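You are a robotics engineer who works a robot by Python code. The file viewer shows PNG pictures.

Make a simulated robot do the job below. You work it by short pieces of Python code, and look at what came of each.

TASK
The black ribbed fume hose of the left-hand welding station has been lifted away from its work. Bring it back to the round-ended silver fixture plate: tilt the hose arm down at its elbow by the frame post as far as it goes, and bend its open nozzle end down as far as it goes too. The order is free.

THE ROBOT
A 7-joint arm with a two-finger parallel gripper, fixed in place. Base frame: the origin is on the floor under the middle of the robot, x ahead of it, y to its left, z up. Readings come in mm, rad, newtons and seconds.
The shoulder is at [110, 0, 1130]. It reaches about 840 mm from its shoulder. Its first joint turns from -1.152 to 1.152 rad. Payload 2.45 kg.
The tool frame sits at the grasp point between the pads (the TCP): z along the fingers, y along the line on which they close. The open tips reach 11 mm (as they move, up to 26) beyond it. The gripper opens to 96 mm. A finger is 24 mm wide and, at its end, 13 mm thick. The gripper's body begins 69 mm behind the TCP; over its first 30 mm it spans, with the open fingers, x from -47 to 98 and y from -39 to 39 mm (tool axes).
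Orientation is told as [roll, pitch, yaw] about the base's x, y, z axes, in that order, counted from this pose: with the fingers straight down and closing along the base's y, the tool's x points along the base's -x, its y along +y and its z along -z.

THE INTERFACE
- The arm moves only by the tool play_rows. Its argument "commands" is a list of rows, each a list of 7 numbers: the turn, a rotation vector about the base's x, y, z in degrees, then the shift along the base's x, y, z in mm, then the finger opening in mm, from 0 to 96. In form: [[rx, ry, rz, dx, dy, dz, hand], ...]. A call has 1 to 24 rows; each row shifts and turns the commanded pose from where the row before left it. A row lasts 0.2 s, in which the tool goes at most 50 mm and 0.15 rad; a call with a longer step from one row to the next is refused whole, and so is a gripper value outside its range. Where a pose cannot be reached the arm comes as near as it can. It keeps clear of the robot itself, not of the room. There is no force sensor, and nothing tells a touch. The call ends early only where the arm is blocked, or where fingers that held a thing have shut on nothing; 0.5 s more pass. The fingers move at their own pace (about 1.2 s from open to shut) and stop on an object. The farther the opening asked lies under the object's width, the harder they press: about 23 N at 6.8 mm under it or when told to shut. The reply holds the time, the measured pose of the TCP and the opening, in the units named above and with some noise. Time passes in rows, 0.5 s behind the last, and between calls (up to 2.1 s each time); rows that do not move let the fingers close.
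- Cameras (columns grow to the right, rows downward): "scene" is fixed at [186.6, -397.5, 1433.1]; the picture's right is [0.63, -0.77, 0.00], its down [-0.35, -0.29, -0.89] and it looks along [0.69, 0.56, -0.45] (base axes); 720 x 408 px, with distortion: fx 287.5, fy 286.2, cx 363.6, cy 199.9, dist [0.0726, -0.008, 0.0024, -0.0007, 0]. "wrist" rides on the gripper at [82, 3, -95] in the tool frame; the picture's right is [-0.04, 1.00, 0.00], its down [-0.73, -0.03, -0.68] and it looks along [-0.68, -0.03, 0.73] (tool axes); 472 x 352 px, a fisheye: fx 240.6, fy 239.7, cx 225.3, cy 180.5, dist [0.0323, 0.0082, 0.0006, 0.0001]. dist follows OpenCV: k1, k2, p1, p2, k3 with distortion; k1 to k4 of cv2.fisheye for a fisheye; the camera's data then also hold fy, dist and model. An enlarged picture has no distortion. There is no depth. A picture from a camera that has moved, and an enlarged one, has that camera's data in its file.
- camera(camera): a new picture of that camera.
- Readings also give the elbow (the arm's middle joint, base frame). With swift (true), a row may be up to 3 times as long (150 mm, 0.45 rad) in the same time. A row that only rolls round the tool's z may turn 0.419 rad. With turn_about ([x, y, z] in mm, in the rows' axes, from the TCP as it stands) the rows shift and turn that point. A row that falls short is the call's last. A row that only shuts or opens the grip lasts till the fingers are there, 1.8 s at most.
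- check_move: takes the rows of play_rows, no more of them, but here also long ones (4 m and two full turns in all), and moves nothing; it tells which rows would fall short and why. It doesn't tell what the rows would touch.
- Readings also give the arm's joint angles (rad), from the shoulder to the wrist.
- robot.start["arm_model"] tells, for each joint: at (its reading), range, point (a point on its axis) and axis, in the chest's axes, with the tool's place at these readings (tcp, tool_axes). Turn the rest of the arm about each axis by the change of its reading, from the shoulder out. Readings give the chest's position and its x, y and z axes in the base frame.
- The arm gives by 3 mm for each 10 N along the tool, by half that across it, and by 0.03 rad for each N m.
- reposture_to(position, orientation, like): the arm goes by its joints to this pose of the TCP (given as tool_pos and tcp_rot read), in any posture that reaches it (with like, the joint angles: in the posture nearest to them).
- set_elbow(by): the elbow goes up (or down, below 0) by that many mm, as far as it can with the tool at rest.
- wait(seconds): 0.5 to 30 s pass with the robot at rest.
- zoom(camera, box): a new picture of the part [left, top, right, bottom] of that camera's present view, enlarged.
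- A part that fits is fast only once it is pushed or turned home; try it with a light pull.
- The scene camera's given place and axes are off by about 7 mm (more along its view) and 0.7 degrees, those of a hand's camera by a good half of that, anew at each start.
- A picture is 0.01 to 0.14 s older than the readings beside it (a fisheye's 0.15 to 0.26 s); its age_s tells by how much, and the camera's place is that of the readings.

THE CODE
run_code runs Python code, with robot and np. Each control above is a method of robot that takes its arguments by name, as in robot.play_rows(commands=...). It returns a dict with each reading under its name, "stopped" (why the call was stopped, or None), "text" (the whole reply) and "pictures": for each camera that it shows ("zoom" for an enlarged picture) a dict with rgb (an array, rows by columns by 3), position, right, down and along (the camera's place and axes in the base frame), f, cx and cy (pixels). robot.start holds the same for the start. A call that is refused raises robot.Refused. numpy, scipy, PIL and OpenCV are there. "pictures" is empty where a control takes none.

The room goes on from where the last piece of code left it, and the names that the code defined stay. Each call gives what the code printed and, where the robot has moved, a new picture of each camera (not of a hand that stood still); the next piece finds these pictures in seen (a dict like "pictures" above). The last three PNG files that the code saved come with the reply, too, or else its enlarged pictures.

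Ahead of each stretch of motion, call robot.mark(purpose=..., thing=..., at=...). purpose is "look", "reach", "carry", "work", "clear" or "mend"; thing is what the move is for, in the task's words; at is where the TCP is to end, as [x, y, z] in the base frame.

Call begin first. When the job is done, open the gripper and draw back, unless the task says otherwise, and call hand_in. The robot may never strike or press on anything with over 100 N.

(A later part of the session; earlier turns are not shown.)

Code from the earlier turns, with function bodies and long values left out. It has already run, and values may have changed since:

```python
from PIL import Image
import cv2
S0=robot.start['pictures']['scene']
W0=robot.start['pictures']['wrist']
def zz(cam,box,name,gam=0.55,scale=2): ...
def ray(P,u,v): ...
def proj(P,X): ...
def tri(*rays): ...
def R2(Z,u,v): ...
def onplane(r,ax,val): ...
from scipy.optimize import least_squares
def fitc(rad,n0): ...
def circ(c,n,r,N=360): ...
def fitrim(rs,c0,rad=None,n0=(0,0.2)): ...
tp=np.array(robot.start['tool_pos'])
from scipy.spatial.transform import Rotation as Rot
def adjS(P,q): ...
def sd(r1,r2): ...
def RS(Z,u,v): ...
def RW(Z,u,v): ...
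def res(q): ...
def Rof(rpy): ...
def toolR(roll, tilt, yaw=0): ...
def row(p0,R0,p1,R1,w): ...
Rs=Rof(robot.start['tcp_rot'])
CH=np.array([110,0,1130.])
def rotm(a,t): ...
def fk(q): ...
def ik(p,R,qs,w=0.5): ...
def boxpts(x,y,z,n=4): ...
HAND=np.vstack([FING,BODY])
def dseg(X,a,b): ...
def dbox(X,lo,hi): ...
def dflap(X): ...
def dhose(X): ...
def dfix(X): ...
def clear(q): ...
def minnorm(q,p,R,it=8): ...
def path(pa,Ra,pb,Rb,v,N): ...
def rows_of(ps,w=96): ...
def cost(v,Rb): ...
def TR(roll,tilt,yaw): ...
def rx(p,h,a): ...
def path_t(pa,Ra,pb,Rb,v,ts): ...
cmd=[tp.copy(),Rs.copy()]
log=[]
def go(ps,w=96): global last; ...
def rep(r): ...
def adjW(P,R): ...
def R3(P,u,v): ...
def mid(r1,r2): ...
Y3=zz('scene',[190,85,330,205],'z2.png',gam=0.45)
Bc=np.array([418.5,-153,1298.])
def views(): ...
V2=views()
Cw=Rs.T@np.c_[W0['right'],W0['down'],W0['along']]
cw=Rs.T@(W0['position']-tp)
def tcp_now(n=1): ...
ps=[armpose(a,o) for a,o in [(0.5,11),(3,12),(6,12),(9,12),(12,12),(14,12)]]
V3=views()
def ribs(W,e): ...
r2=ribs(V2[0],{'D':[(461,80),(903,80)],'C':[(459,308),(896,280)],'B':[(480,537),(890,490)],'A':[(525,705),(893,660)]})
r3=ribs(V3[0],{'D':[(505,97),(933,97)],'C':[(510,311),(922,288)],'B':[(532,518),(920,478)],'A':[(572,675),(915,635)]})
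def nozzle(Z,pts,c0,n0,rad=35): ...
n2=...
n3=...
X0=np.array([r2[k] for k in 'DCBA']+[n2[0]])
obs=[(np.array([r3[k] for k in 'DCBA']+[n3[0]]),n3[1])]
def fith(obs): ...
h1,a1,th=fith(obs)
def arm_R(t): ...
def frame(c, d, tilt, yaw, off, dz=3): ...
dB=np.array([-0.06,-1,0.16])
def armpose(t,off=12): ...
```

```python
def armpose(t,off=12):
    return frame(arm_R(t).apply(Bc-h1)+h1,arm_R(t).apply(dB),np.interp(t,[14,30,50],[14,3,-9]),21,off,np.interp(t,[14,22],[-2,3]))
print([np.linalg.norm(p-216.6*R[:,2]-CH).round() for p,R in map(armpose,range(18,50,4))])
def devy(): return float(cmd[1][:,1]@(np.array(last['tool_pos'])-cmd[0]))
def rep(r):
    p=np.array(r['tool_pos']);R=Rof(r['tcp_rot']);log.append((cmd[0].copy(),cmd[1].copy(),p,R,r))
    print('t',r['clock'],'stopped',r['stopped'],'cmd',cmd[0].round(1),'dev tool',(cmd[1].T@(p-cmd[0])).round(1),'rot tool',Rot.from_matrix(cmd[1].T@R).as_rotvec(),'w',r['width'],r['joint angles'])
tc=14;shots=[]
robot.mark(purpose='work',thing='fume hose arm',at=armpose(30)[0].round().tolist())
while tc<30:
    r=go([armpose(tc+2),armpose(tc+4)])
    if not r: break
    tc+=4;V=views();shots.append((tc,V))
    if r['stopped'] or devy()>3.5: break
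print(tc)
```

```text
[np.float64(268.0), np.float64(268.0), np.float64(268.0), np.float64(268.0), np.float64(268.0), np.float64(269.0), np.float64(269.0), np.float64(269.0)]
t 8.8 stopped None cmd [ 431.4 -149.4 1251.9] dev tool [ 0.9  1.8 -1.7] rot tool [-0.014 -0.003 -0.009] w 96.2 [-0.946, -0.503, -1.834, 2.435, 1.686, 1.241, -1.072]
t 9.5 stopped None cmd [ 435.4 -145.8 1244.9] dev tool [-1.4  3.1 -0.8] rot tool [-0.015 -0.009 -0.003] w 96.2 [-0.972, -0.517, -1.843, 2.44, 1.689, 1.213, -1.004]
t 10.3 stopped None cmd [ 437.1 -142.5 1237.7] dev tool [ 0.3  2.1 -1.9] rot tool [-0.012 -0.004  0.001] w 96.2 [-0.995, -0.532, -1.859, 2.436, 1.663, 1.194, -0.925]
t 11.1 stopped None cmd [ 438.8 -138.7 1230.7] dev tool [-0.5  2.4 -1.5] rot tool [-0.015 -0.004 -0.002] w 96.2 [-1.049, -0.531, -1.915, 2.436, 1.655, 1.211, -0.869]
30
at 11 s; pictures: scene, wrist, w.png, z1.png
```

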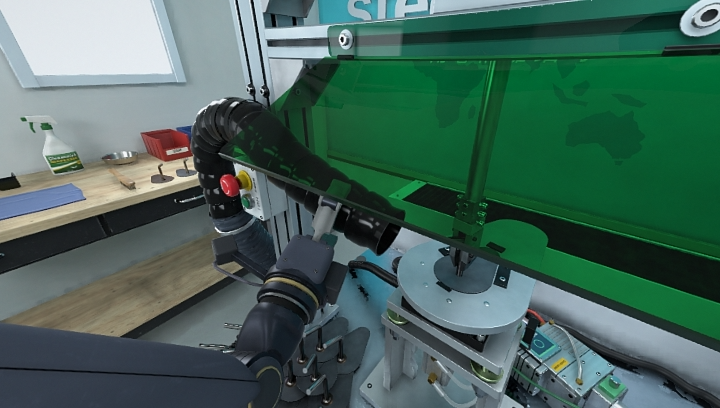

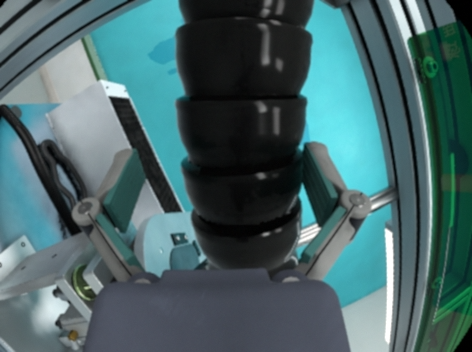

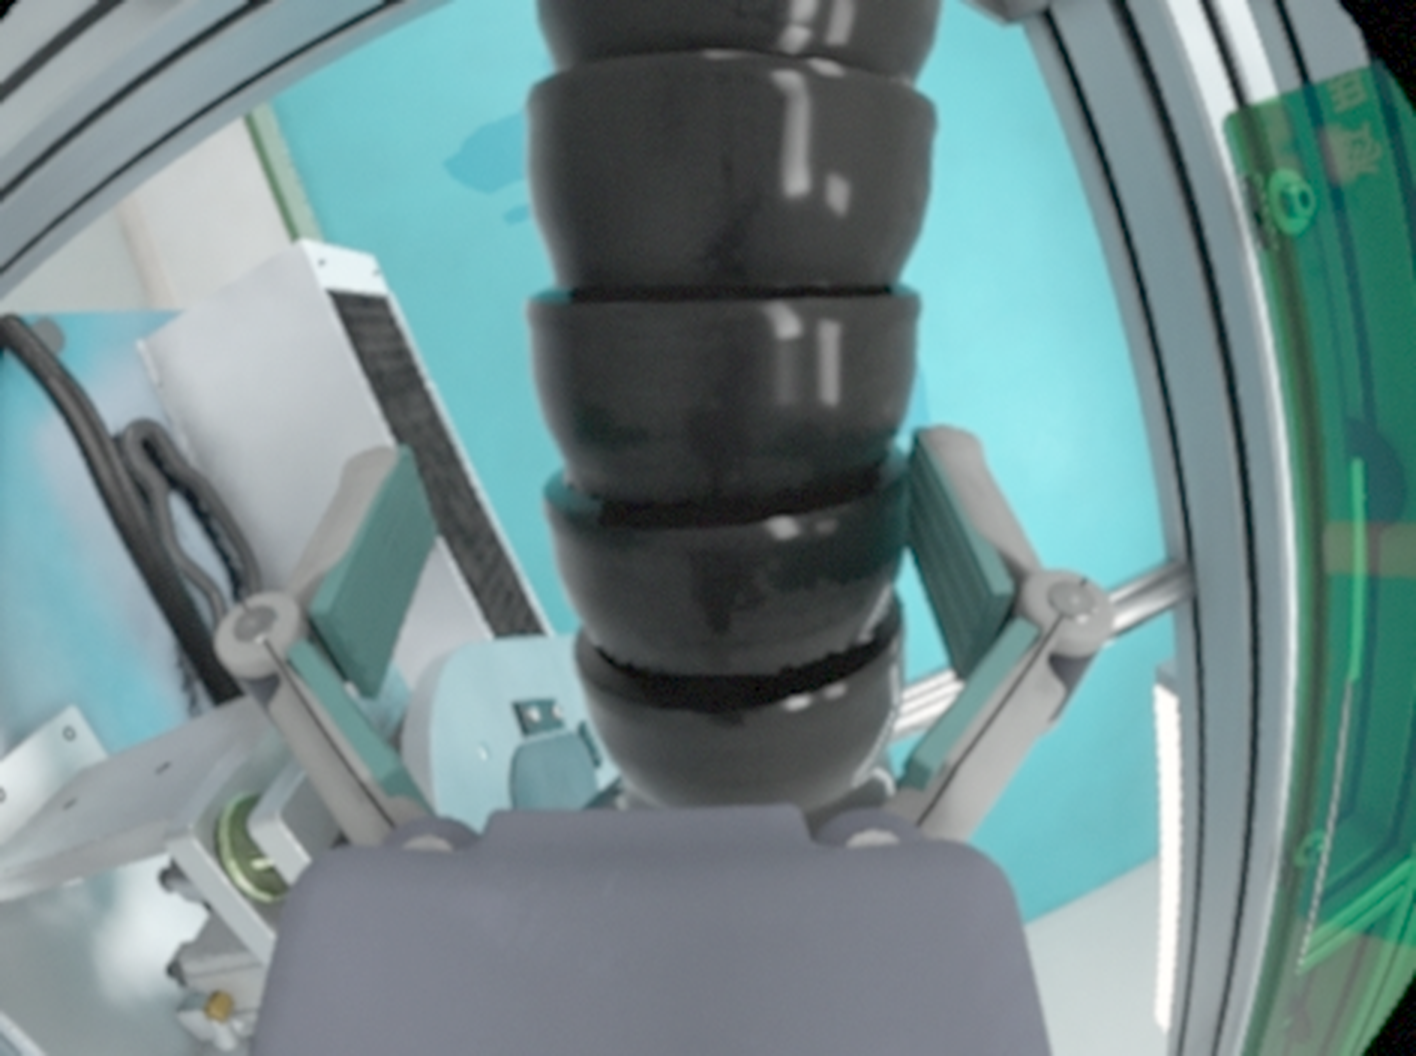

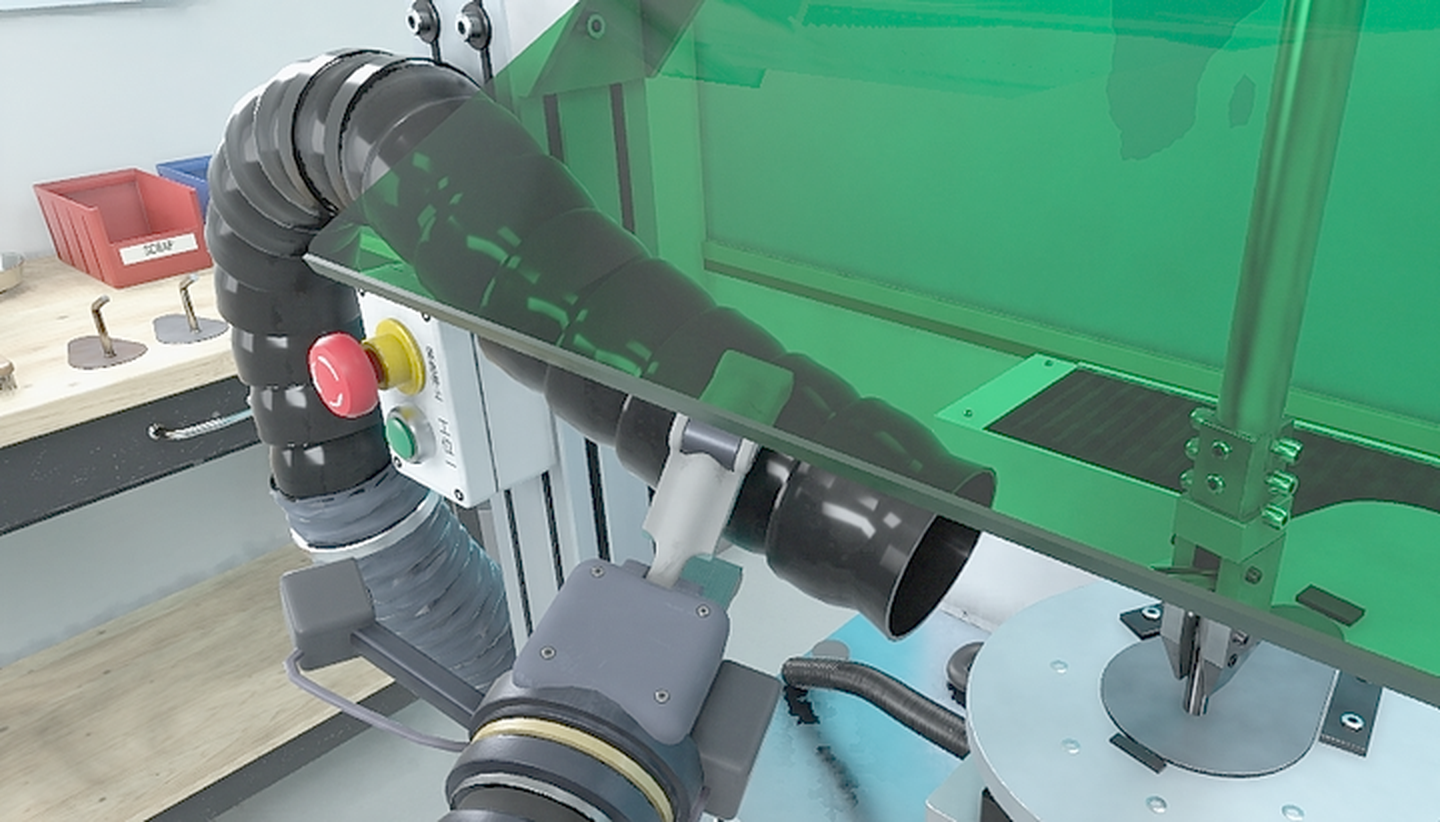

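```python
V4=shots[-1][1]
r4=ribs(V4[0],{'D':[(528,103),(936,115)],'C':[(528,305),(919,295)],'B':[(543,497),(910,470)],'A':[(574,645),(903,612)]})
n4=nozzle(V4[1],[(985,467),(995,485),(990,520),(968,568),(935,612),(900,637),(888,628),(893,590),(912,548),(935,512),(962,480)],[443,-219,1225],[0,-0.3])
obs.append((np.array([r4[k] for k in 'DCBA']+[n4[0]]),n4[1]))
h1,a1,th=fith(obs)
print(cmd[1].T@(r4['B']-cmd[0]),cmd[0])
for t in (26,28,30,34,38,42,46):
    p,R=armpose(t);print(t,p.round(1),(cmd[1].T@(p-cmd[0])).round(1),np.degrees(Rot.from_matrix(R@cmd[1].T).magnitude()).round(1),np.linalg.norm(p-216.6*R[:,2]-CH).round(),'nozzle',(arm_R(t).apply(n2[0]-h1)+h1).round(),dfix(p+HAND@R.T).min().round())
```

```text
D [ 442.   -74.9 1274.3]
C [ 447.5 -107.7 1259.7]
B [ 449.7 -141.8 1247. ]
A [ 454.9 -174.7 1237.7]
nozzle [ 474.  -215.1 1216.1] [  2.5 -11.6] 1.14
[ -38.977 1282.663   -0.67     0.452   14.442   38.274] [ 0.778 -0.521  0.351] 8.95215744780028
[-2.716 15.703 11.73 ] [ 438.789 -138.748 1230.719]
26 [ 441.8 -147.2 1247. ] [-3.8 18.   2.5] 9.0 288.0 nozzle [ 446. -228. 1249.] 84.0
28 [ 443.3 -146.  1244.3] [-4.3 15.   3.8] 7.5 291.0 nozzle [ 449. -227. 1245.] 83.0
30 [ 444.9 -144.7 1241.6] [-4.6 11.9  5.2] 6.5 294.0 nozzle [ 452. -225. 1240.] 83.0
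34 [ 448.2 -141.8 1236.5] [-5.1  6.   8.3] 6.2 299.0 nozzle [ 458. -222. 1231.] 82.0
38 [ 451.6 -138.7 1231.6] [-5.3  0.2 11.7] 8.2 305.0 nozzle [ 465. -218. 1223.] 77.0
42 [ 455.2 -135.2 1227.2] [-5.2 -5.4 15.4] 11.3 312.0 nozzle [ 471. -213. 1215.] 72.0
46 [ 458.8 -131.4 1223. ] [ -4.7 -10.8  19.4] 14.8 319.0 nozzle [ 478. -208. 1207.] 66.0
at 11 s; pictures: none, as the robot has not moved
```

```python
def g(im,gam=0.45): return (255*(im/255.)**gam).astype(np.uint8)
ims=[V2[1]['rgb'],V3[1]['rgb']]+[s[1][1]['rgb'] for s in shots]
cr=[cv2.resize(g(i[15:215,140:380]),None,fx=2.2,fy=2.2,interpolation=cv2.INTER_CUBIC) for i in ims]
Image.fromarray(np.vstack([np.hstack(cr[:3]),np.hstack(cr[3:])])).save('c.png')
Y4=zz('scene',[190,85,330,205],'z2.png',gam=0.45)
a=g(Y3['rgb']).mean(2);b=g(Y4['rgb']).mean(2)
Image.fromarray(np.dstack([a,b,b]).astype(np.uint8)).resize((1440,822),Image.LANCZOS).save('d.png')
```

```text
z2.png {'position': array([ 186.4, -397.7, 1433. ]), 'right': array([ 0.633, -0.774,  0.   ]), 'down': array([-0.349, -0.285, -0.892]), 'along': array([ 0.691,  0.565, -0.451]), 'f': 990.2, 'cx': 708.7, 'cy': 393.7, 'age_s': 0.03} (411, 720, 3)
at 11 s; pictures: c.png, z2.png, d.png
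```

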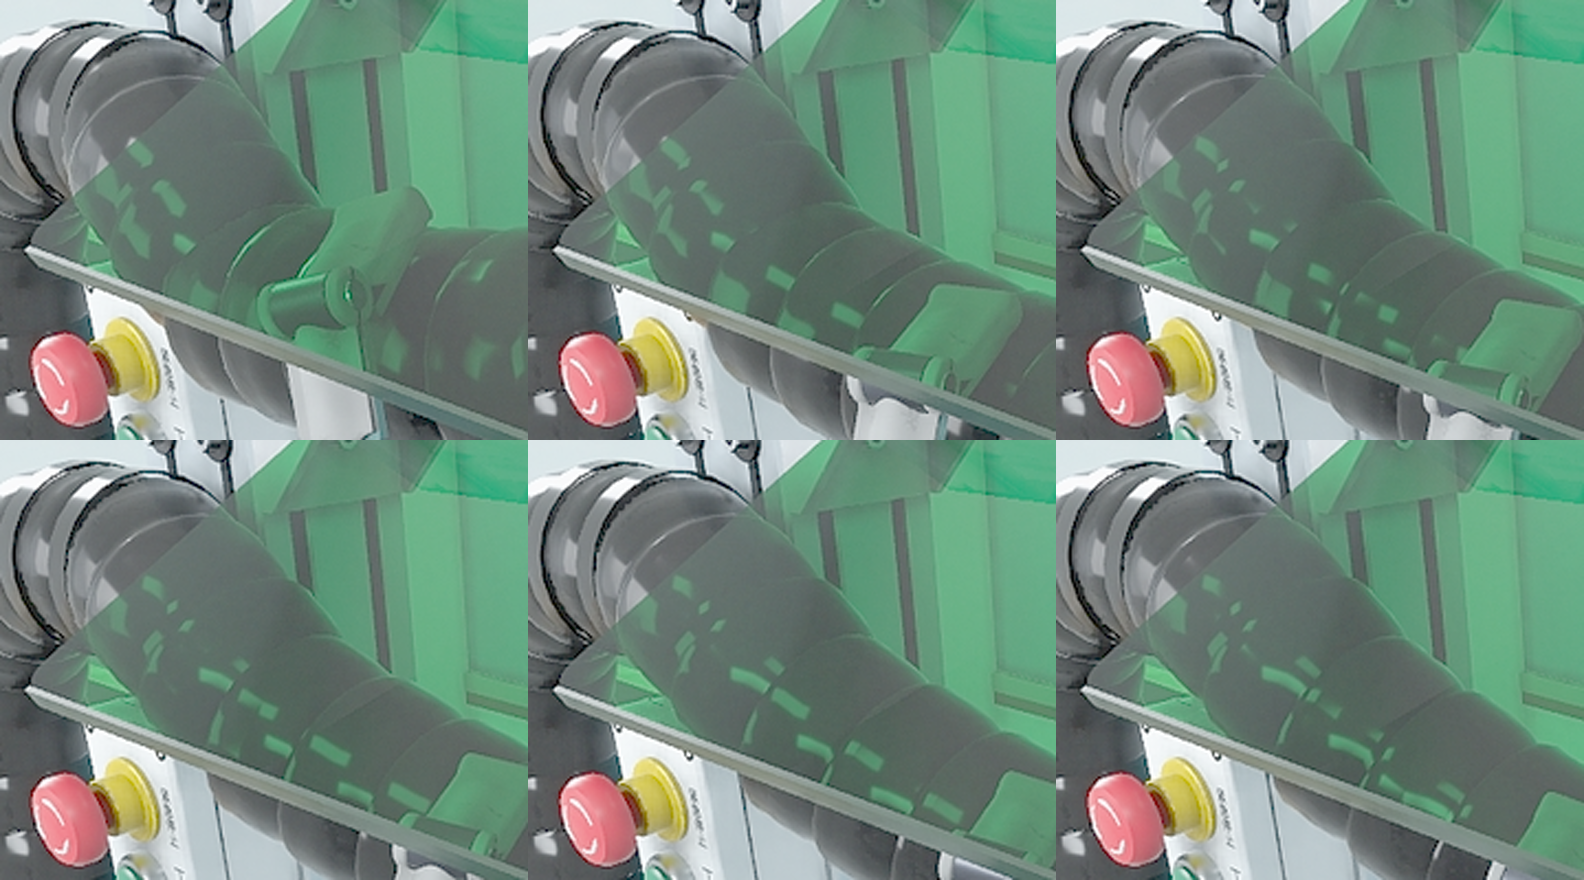

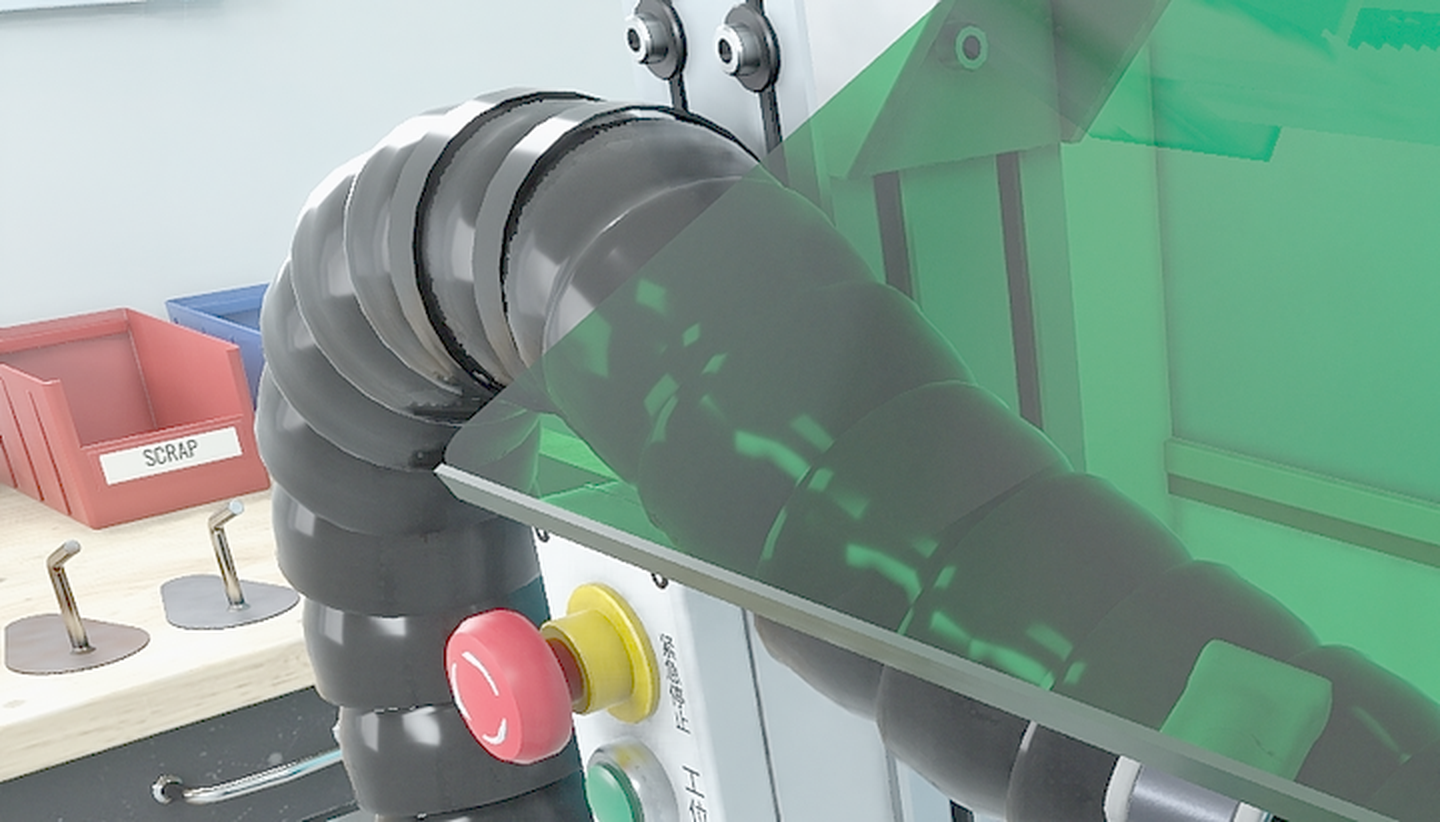

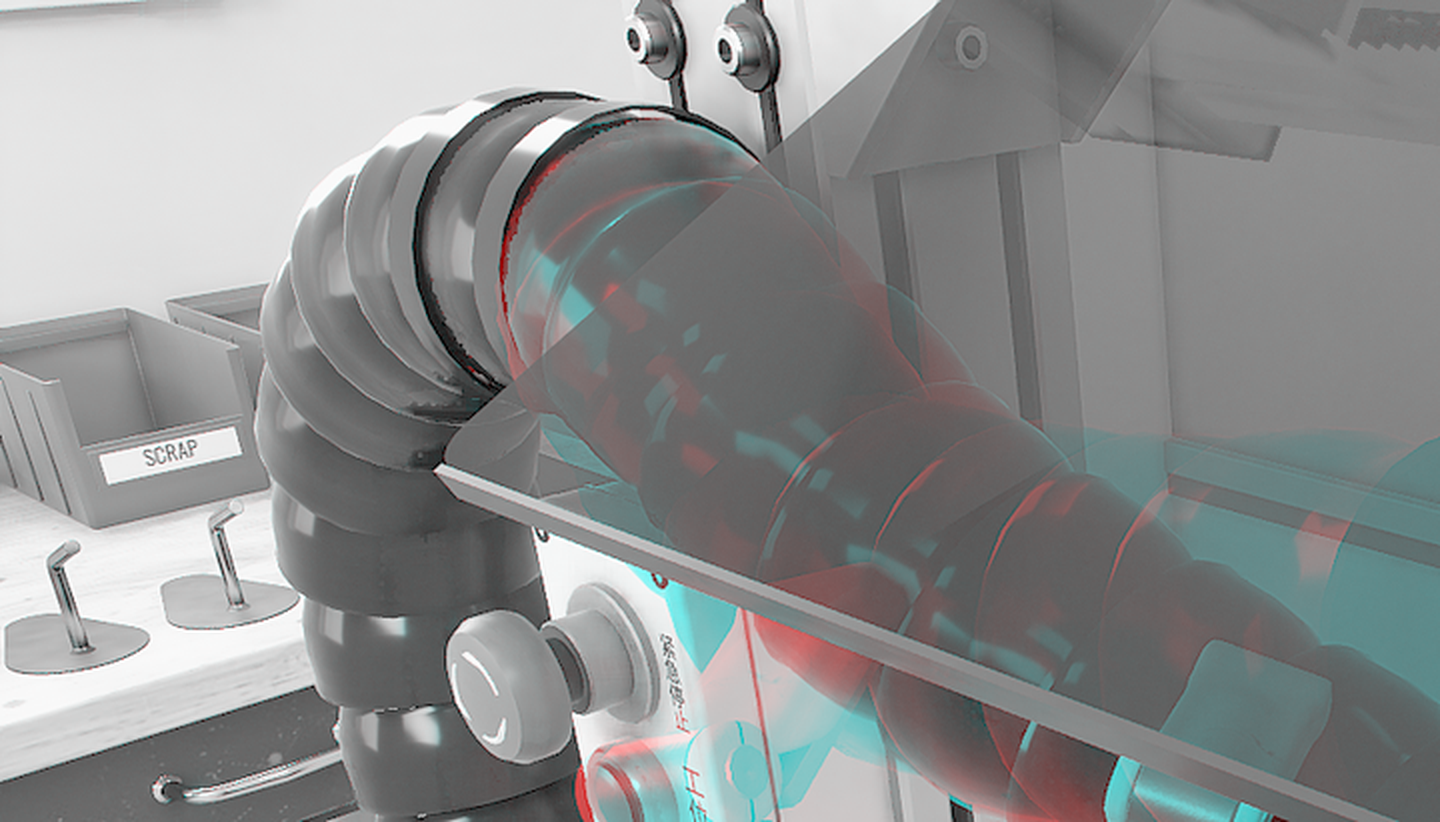

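```python
def model(q,sw,t):
    hs=np.array([q[0],q[1],0]);h=np.array([423,q[2],q[3]]);a=np.array([1,q[4],q[5]]);a/=np.linalg.norm(a)
    Re=Rot.from_rotvec(a*np.radians(t));Rz=Rot.from_euler('z',sw,degrees=True)
    return (lambda X:Rz.apply(Re.apply(X-h)+h-hs)+hs),Rz*Re
def fit2(obs):
    def res(q):
        out=[(q[0]-432)/5,(q[1]-50)/15,(q[2]+36)/8,(q[3]-1291)/5,q[4]/0.05,q[5]/0.02]
        for i,(X,n) in enumerate(obs):
            f,R=model(q,*q[6+2*i:8+2*i]);E=(f(X0)-X)*[0.7,1,1]
            d=X[4]-S0['position'];d/=np.linalg.norm(d);E[4]=(f(X0)-X)[4];E[4]-=0.75*d*(E[4]@d)
            out+=list(np.nan_to_num(E).ravel())+list((R.apply(n2[1])-n)*50)
        return out
    s=least_squares(res,[432,50,-36,1291,0,0]+[3,20]*len(obs));print(s.x,np.abs(s.fun).max());return s.x
qm=fit2(obs)
for sw,t in [(qm[-2],qm[-1]),(0,30),(0,35),(0,40),(0,45)]:
    f,R=model(qm,sw,t);print(sw,t,f(Bc).round(1),f(n2[0]).round(1))
```

```text
[ 436.29    45.964  -42.041 1283.587   -0.02     0.003    2.108   11.686
    9.893   27.856] 3.2814197779783054
9.893468473566443 27.856216704000023 [ 452.2 -147.  1244.5] [ 461.9 -221.8 1225. ]
0 30 [ 418.8 -145.3 1240.6] [ 415.6 -219.9 1218.3]
0 35 [ 419.  -141.2 1231.7] [ 415.8 -213.6 1203. ]
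0 40 [ 419.1 -136.3 1223.3] [ 416.  -205.9 1188.4]
0 45 [ 419.2 -130.7 1215.3] [ 416.2 -197.  1174.5]
at 11 s; pictures: none, as the robot has not moved
```

```python
sw0,t0=qm[-2:]
f,R=model(qm,sw0,t0);cB=r4['B']+R.apply(dB)*6;print(cB,f(Bc))
def follow(pg,Rg,s0,s1):
    f0,Ra=model(qm,*s0);f1,Rb=model(qm,*s1);D=Rb*Ra.inv()
    return D.apply(pg-f0(Bc))+f1(Bc),D.as_matrix()@Rg
for tl,yw in [(-6,22),(-10,22),(-14,20),(-18,16)]:
    pg,Rg=frame(cB,R.apply(dB),tl,yw,0,0)
    ps=[tuple(cmd),(pg,Rg)]+[follow(pg,Rg,(sw0,t0),s) for s in [(5,30),(0,32),(0,36),(0,40),(0,44),(0,48),(0,52)]]
    print(tl,yw,[np.linalg.norm(p-216.6*R_[:,2]-CH).round() for p,R_ in ps],robot.check_move(commands=rows_of(ps))['text'])
```

```text
[ 450.336 -147.502 1244.997] [ 452.194 -147.015 1244.451]
-6 22 [np.float64(268.0), np.float64(310.0), np.float64(281.0), np.float64(252.0), np.float64(244.0), np.float64(235.0), np.float64(227.0), np.float64(218.0), np.float64(210.0)] would fall short: row 6, 7, 8 (row 6: joint 4 at its end (1 is at the shoulder); short by 5.0 mm and 0.035 rad; no clear posture reaches the last pose from here; it does with the tool turned by [-0.087, 0.175, 0.175] rad about the base axes)
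-10 22 [np.float64(268.0), np.float64(319.0), np.float64(290.0), np.float64(261.0), np.float64(254.0), np.float64(245.0), np.float64(237.0), np.float64(229.0), np.float64(220.0)] would fall short: row 8 (row 8: joint 4 at its end (1 is at the shoulder); short by 9.0 mm and 0.07 rad; no clear posture reaches the last pose from here; it does with the tool turned by [-0.087, 0.175, 0.175] rad about the base axes)
-14 20 [np.float64(268.0), np.float64(323.0), np.float64(295.0), np.float64(267.0), np.float64(260.0), np.float64(252.0), np.float64(244.0), np.float64(236.0), np.float64(228.0)] would fall short: row 8 (row 8: joint 4 at its end (1 is at the shoulder); short by 3.0 mm and 0.017 rad; no clear posture reaches the last pose from here; it does with the tool turned by [-0.07, 0.175, 0.175] rad about the base axes)
-18 16 [np.float64(268.0), np.float64(323.0), np.float64(297.0), np.float64(270.0), np.float64(263.0), np.float64(256.0), np.float64(249.0), np.float64(241.0), np.float64(233.0)] every row is in reach
at 11 s; pictures: scene, wrist
```

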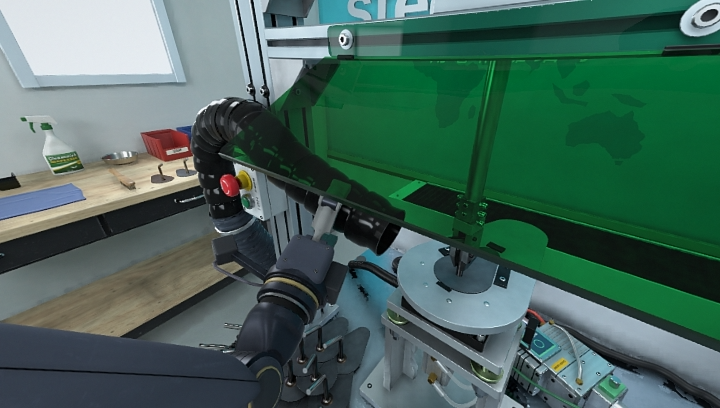

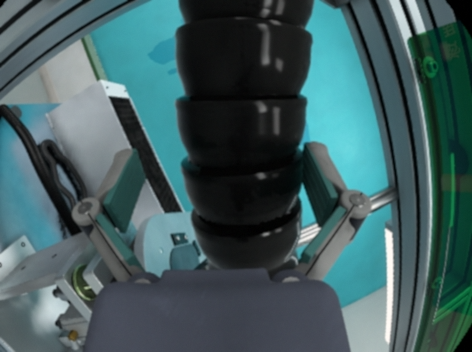

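```python
pg,Rg=frame(cB,R.apply(dB),-14,20,0,1)
v=np.zeros(12);v[:3]=0.06*cmd[1][:,1]-0.04*cmd[1][:,2];v[3:6]=0.04*cmd[1][:,1]-0.02*cmd[1][:,2]
ps=path_t(cmd[0],cmd[1],pg,Rg,v,[0.25,0.6,0.85,1])
robot.mark(purpose='reach',thing='fume hose arm',at=pg.round().tolist())
def go(ps,w=96):
    global last
    rw=rows_of([tuple(cmd)]+list(ps),96)
    for a,b in zip(rw,np.broadcast_to(w,len(rw))): a[6]=float(b)
    for a in rw:
        a[:6]=[0. if abs(x)<1e-6 else x for x in a[:6]]
    c=robot.check_move(commands=rw)['text']
    if 'every row' not in c: print('NOT RUN',c);return None
    r=robot.play_rows(commands=rw);last=r
    cmd[0],cmd[1]=np.array(ps[-1][0]),ps[-1][1]
    rep(r);return r
r=go(ps+[ps[-1]],[96,96,96,96,62])
V5=views()
```

```text
t 13.9 stopped None cmd [ 451.2 -147.  1244.9] dev tool [0.6 2.1 0.9] rot tool [-0.003  0.003 -0.001] w 69.9 [-0.929, -0.356, -1.78, 2.231, 1.388, 1.147, -0.346]
at 14 s; pictures: scene, wrist, w.png, z1.png
```

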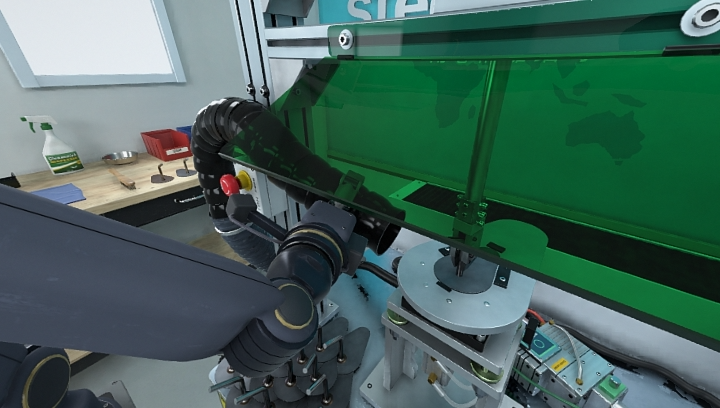

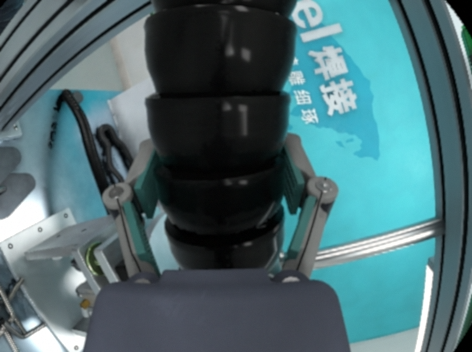

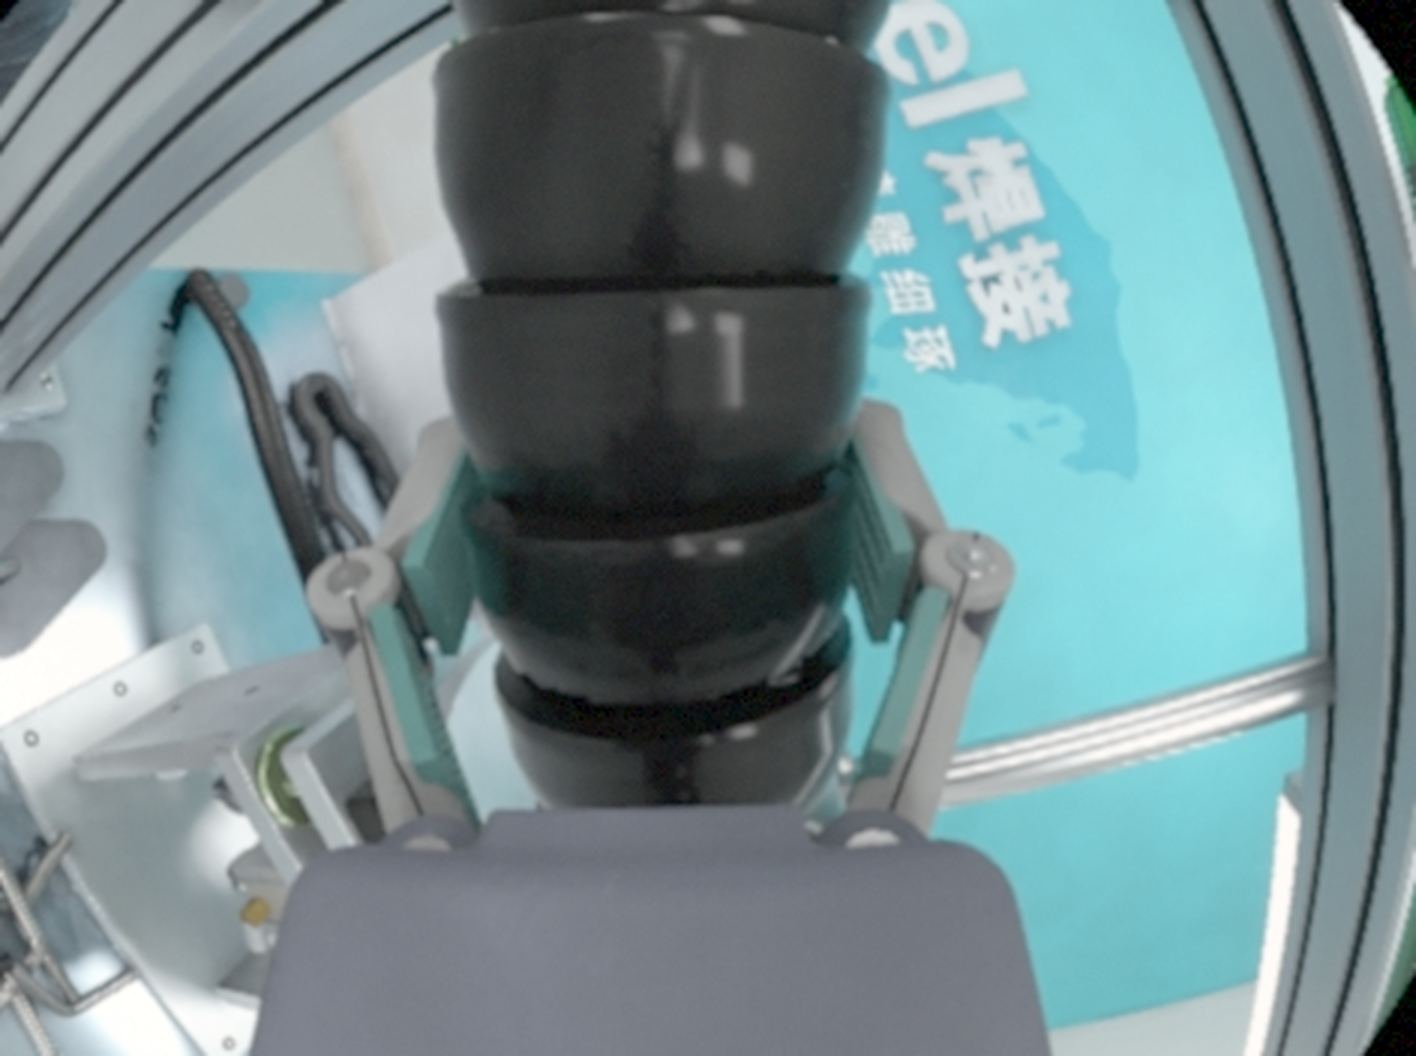

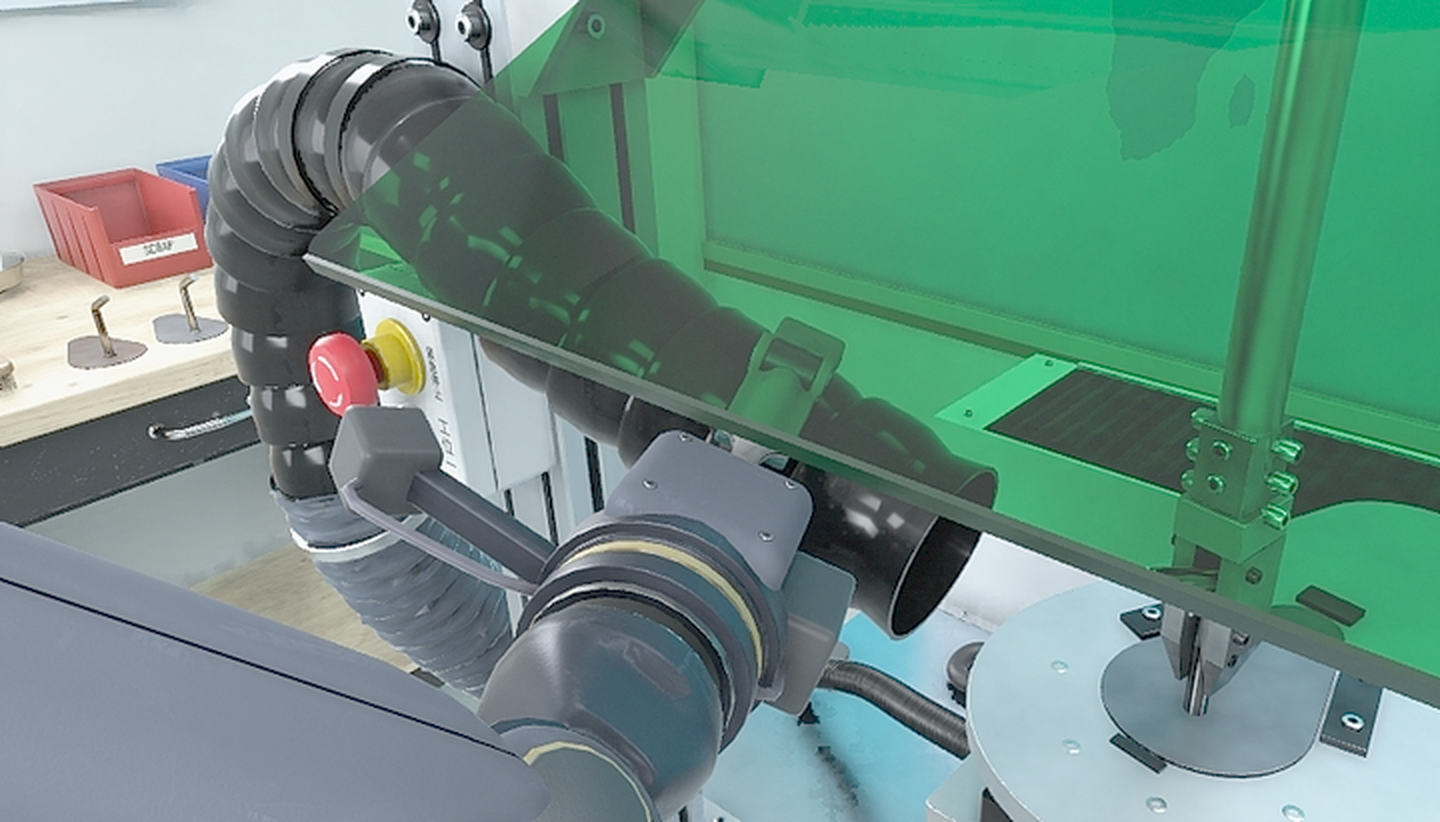

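```python
S0g=(sw0,t0);st=np.array(S0g)
def step_to(s,n):
    global st
    s=np.array(s,float);ps=[follow(pg,Rg,S0g,st+(s-st)*u) for u in np.arange(1,n+1)/n]
    r=go(ps,62)
    if r: st=s
    return r
robot.mark(purpose='work',thing='fume hose arm',at=follow(pg,Rg,S0g,(0,40))[0].round().tolist())
for s,n in [((4.5,32),3),((0,36),3),((0,40),2)]:
    r=step_to(s,n)
    if not r: break
    V=views();shots.append((s,V))
    if r['stopped'] or devy()>3.6 or r['width']>72: break
print(st)
```

```text
t 14.8 stopped None cmd [ 432.8 -144.5 1237.5] dev tool [1.3 2.1 2.8] rot tool [-0.017  0.    -0.018] w 69.9 [-0.756, -0.29, -1.686, 2.361, 1.52, 1.187, -0.415]
t 16.0 stopped None cmd [ 418.  -140.2 1230.5] dev tool [2.8 3.2 1.2] rot tool [-0.032  0.002 -0.036] w 69.9 [-0.553, -0.218, -1.564, 2.48, 1.63, 1.265, -0.466]
t 16.6 stopped None cmd [ 418.1 -136.2 1223.8] dev tool [2.9 3.1 2.2] rot tool [-0.036  0.007 -0.034] w 70.2 [-0.679, -0.274, -1.665, 2.506, 1.649, 1.237, -0.471]
[ 0. 40.]
at 17 s; pictures: scene, wrist, w.png, z1.png
```

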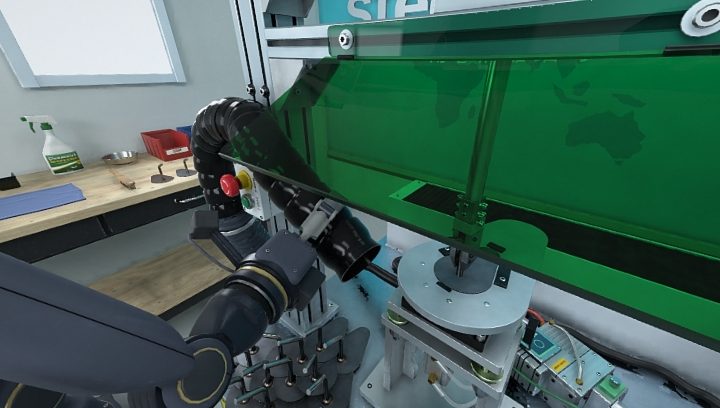

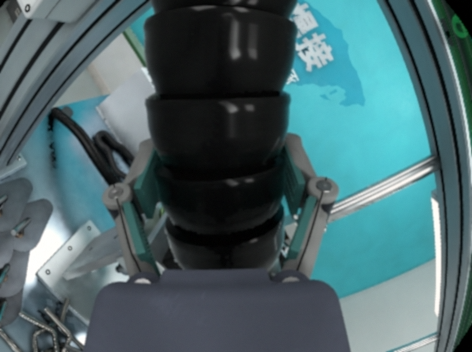

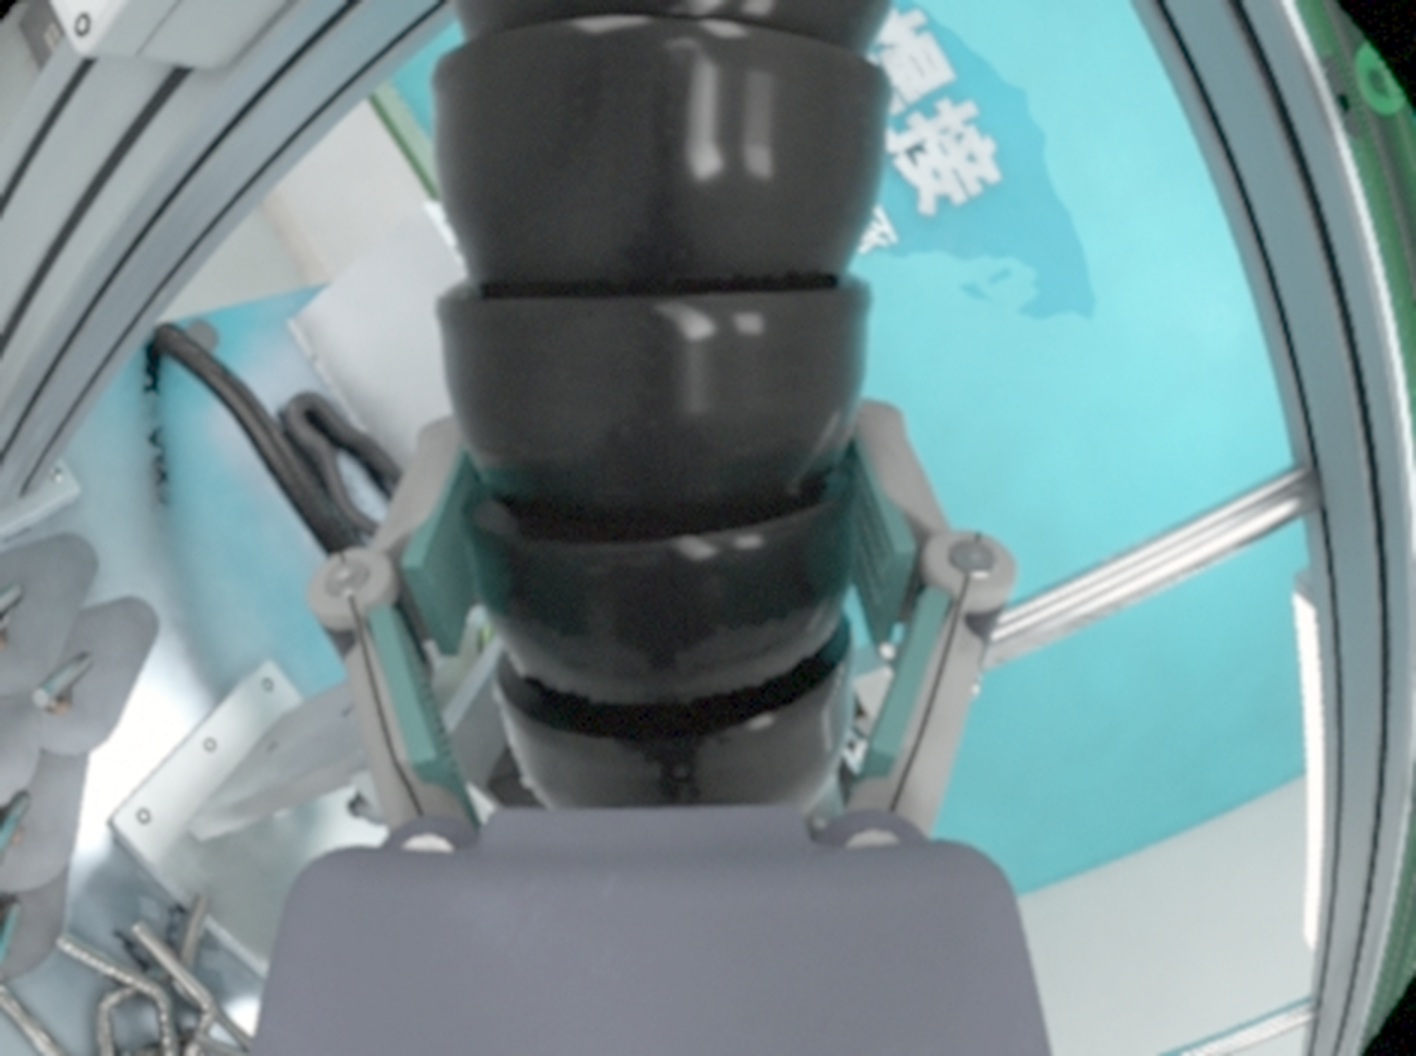

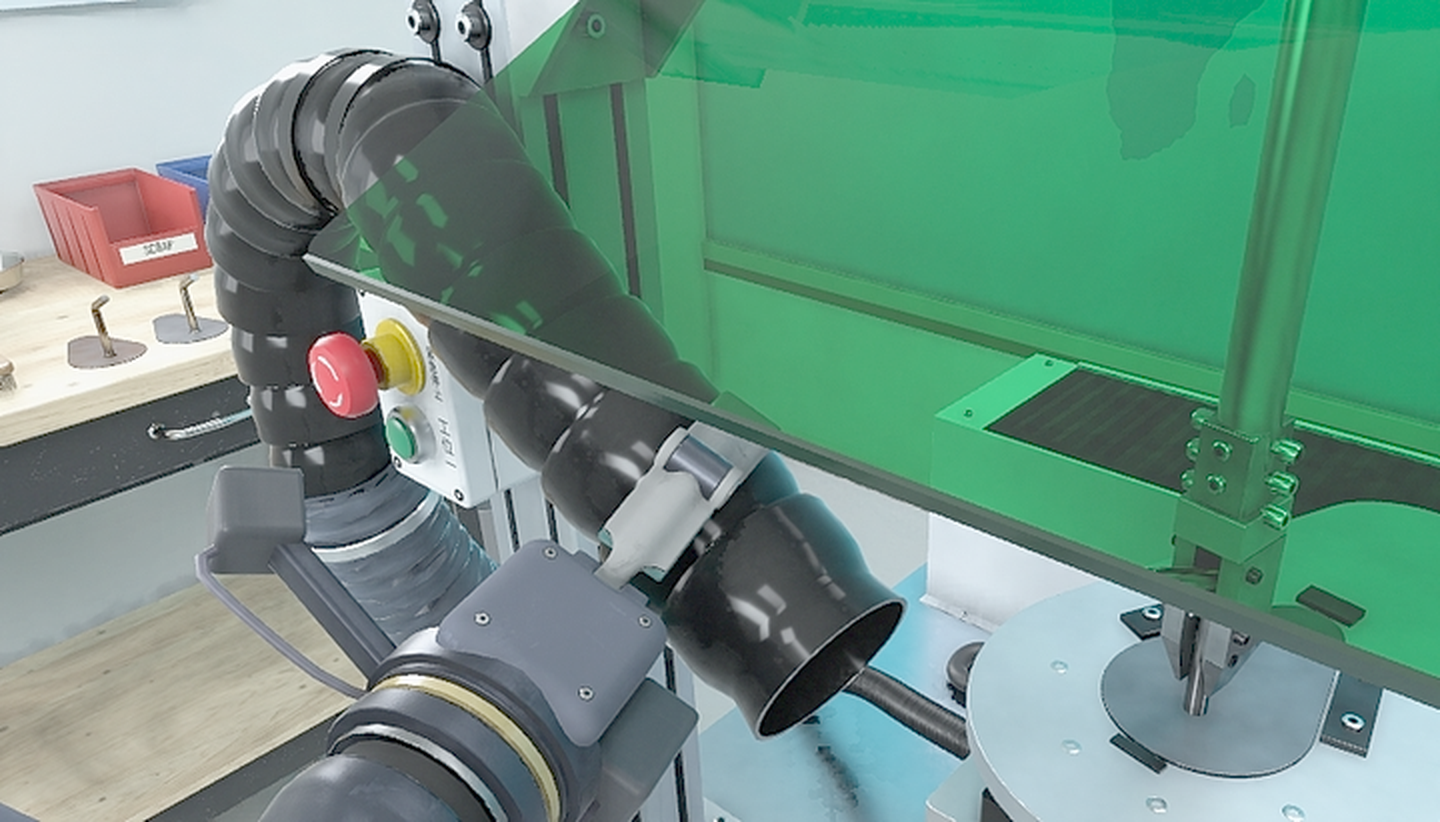

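```python
ig=len(log)-4
def fit3():
    L=log[ig:]
    def res(q):
        out=[(q[0]-432)/8,(q[1]-50)/15,(q[2]+36)/10,(q[3]-1291)/8,q[4]/0.08,q[5]/0.05]
        for i,(X,n) in enumerate(obs):
            f,R=model(q,*q[6+2*i:8+2*i]);E=(f(X0)-X)*[0.7,1,1]
            d=X[4]-S0['position'];d/=np.linalg.norm(d);E[4]=(f(X0)-X)[4];E[4]-=0.75*d*(E[4]@d)
            out+=list(E.ravel()/1.5)+list((R.apply(n2[1])-n)*40)
        b=q[10:13];Rb=Rot.from_rotvec(q[13:16])*Rb0
        for i,l in enumerate(L):
            f,R=model(q,*q[16+2*i:18+2*i]);out+=list((f(b)-l[2])/0.8)+list(((R*Rb).inv()*Rot.from_matrix(l[3])).as_rotvec()/0.008)
        out+=list((q[16:18]-q[8:10])/0.3)
        return out
    s=least_squares(res,np.r_[qm,Bc,0,0,0,np.tile([3,35],len(L))]);print(s.x,np.abs(s.fun).max());return s.x
Rb0=model(qm,*S0g)[1].inv()*Rot.from_matrix(Rg)
q3=fit3()
def held(s):
    f,R=model(q3,*s);return f(q3[10:13]),(R*Rot.from_rotvec(q3[13:16])*Rb0).as_matrix()
sn=q3[-2:]
for dt in (0,1.5,5.5,9.5,13.5):
    p,R=held(sn+[0,dt]);print(dt,(cmd[1].T@(p-cmd[0])).round(1),Rot.from_matrix(cmd[1].T@R).as_rotvec(),np.linalg.norm(p-216.6*R[:,2]-CH).round())
```

```text
[ 444.338   45.813  -41.547 1286.094   -0.166    0.008    2.125   11.745
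    9.532   28.079  419.191 -151.179 1299.734   -0.001    0.058   -0.009
    9.498   28.079    4.226   31.975   -0.876   35.212   -0.801   39.38 ] 2.2674800579136374
0 [2.6 3.  2.1] [-0.034  0.006 -0.034] 248.0
1.5 [2.4 0.2 2.9] [-0.045  0.012 -0.011] 245.0
5.5 [ 2.2 -7.1  5.1] [-0.075  0.03   0.049] 237.0
9.5 [  2.5 -14.3   7.6] [-0.104  0.048  0.11 ] 228.0
13.5 [  3.3 -21.4  10.3] [-0.134  0.066  0.171] 220.0
at 17 s; pictures: none, as the robot has not moved
```

```python
ps=[held(sn+[0.2,3.5]),held(sn+[0.4,5.5])]
robot.mark(purpose='work',thing='fume hose arm',at=ps[-1][0].round().tolist())
p_before=log[-1][2]
r=go(ps,62)
print('moved',cmd[1].T@(log[-1][2]-p_before))
V=views();shots.append(('e45',V))
```

```text
t 17.3 stopped None cmd [ 422.2 -129.3 1219. ] dev tool [ 1.   5.6 -1.1] rot tool [-0.009  0.007 -0.038] w 70.3 [-0.799, -0.365, -1.747, 2.529, 1.681, 1.208, -0.517]
moved [-0.73  -4.397  2.181]
at 17 s; pictures: scene, wrist, w.png, z1.png
```

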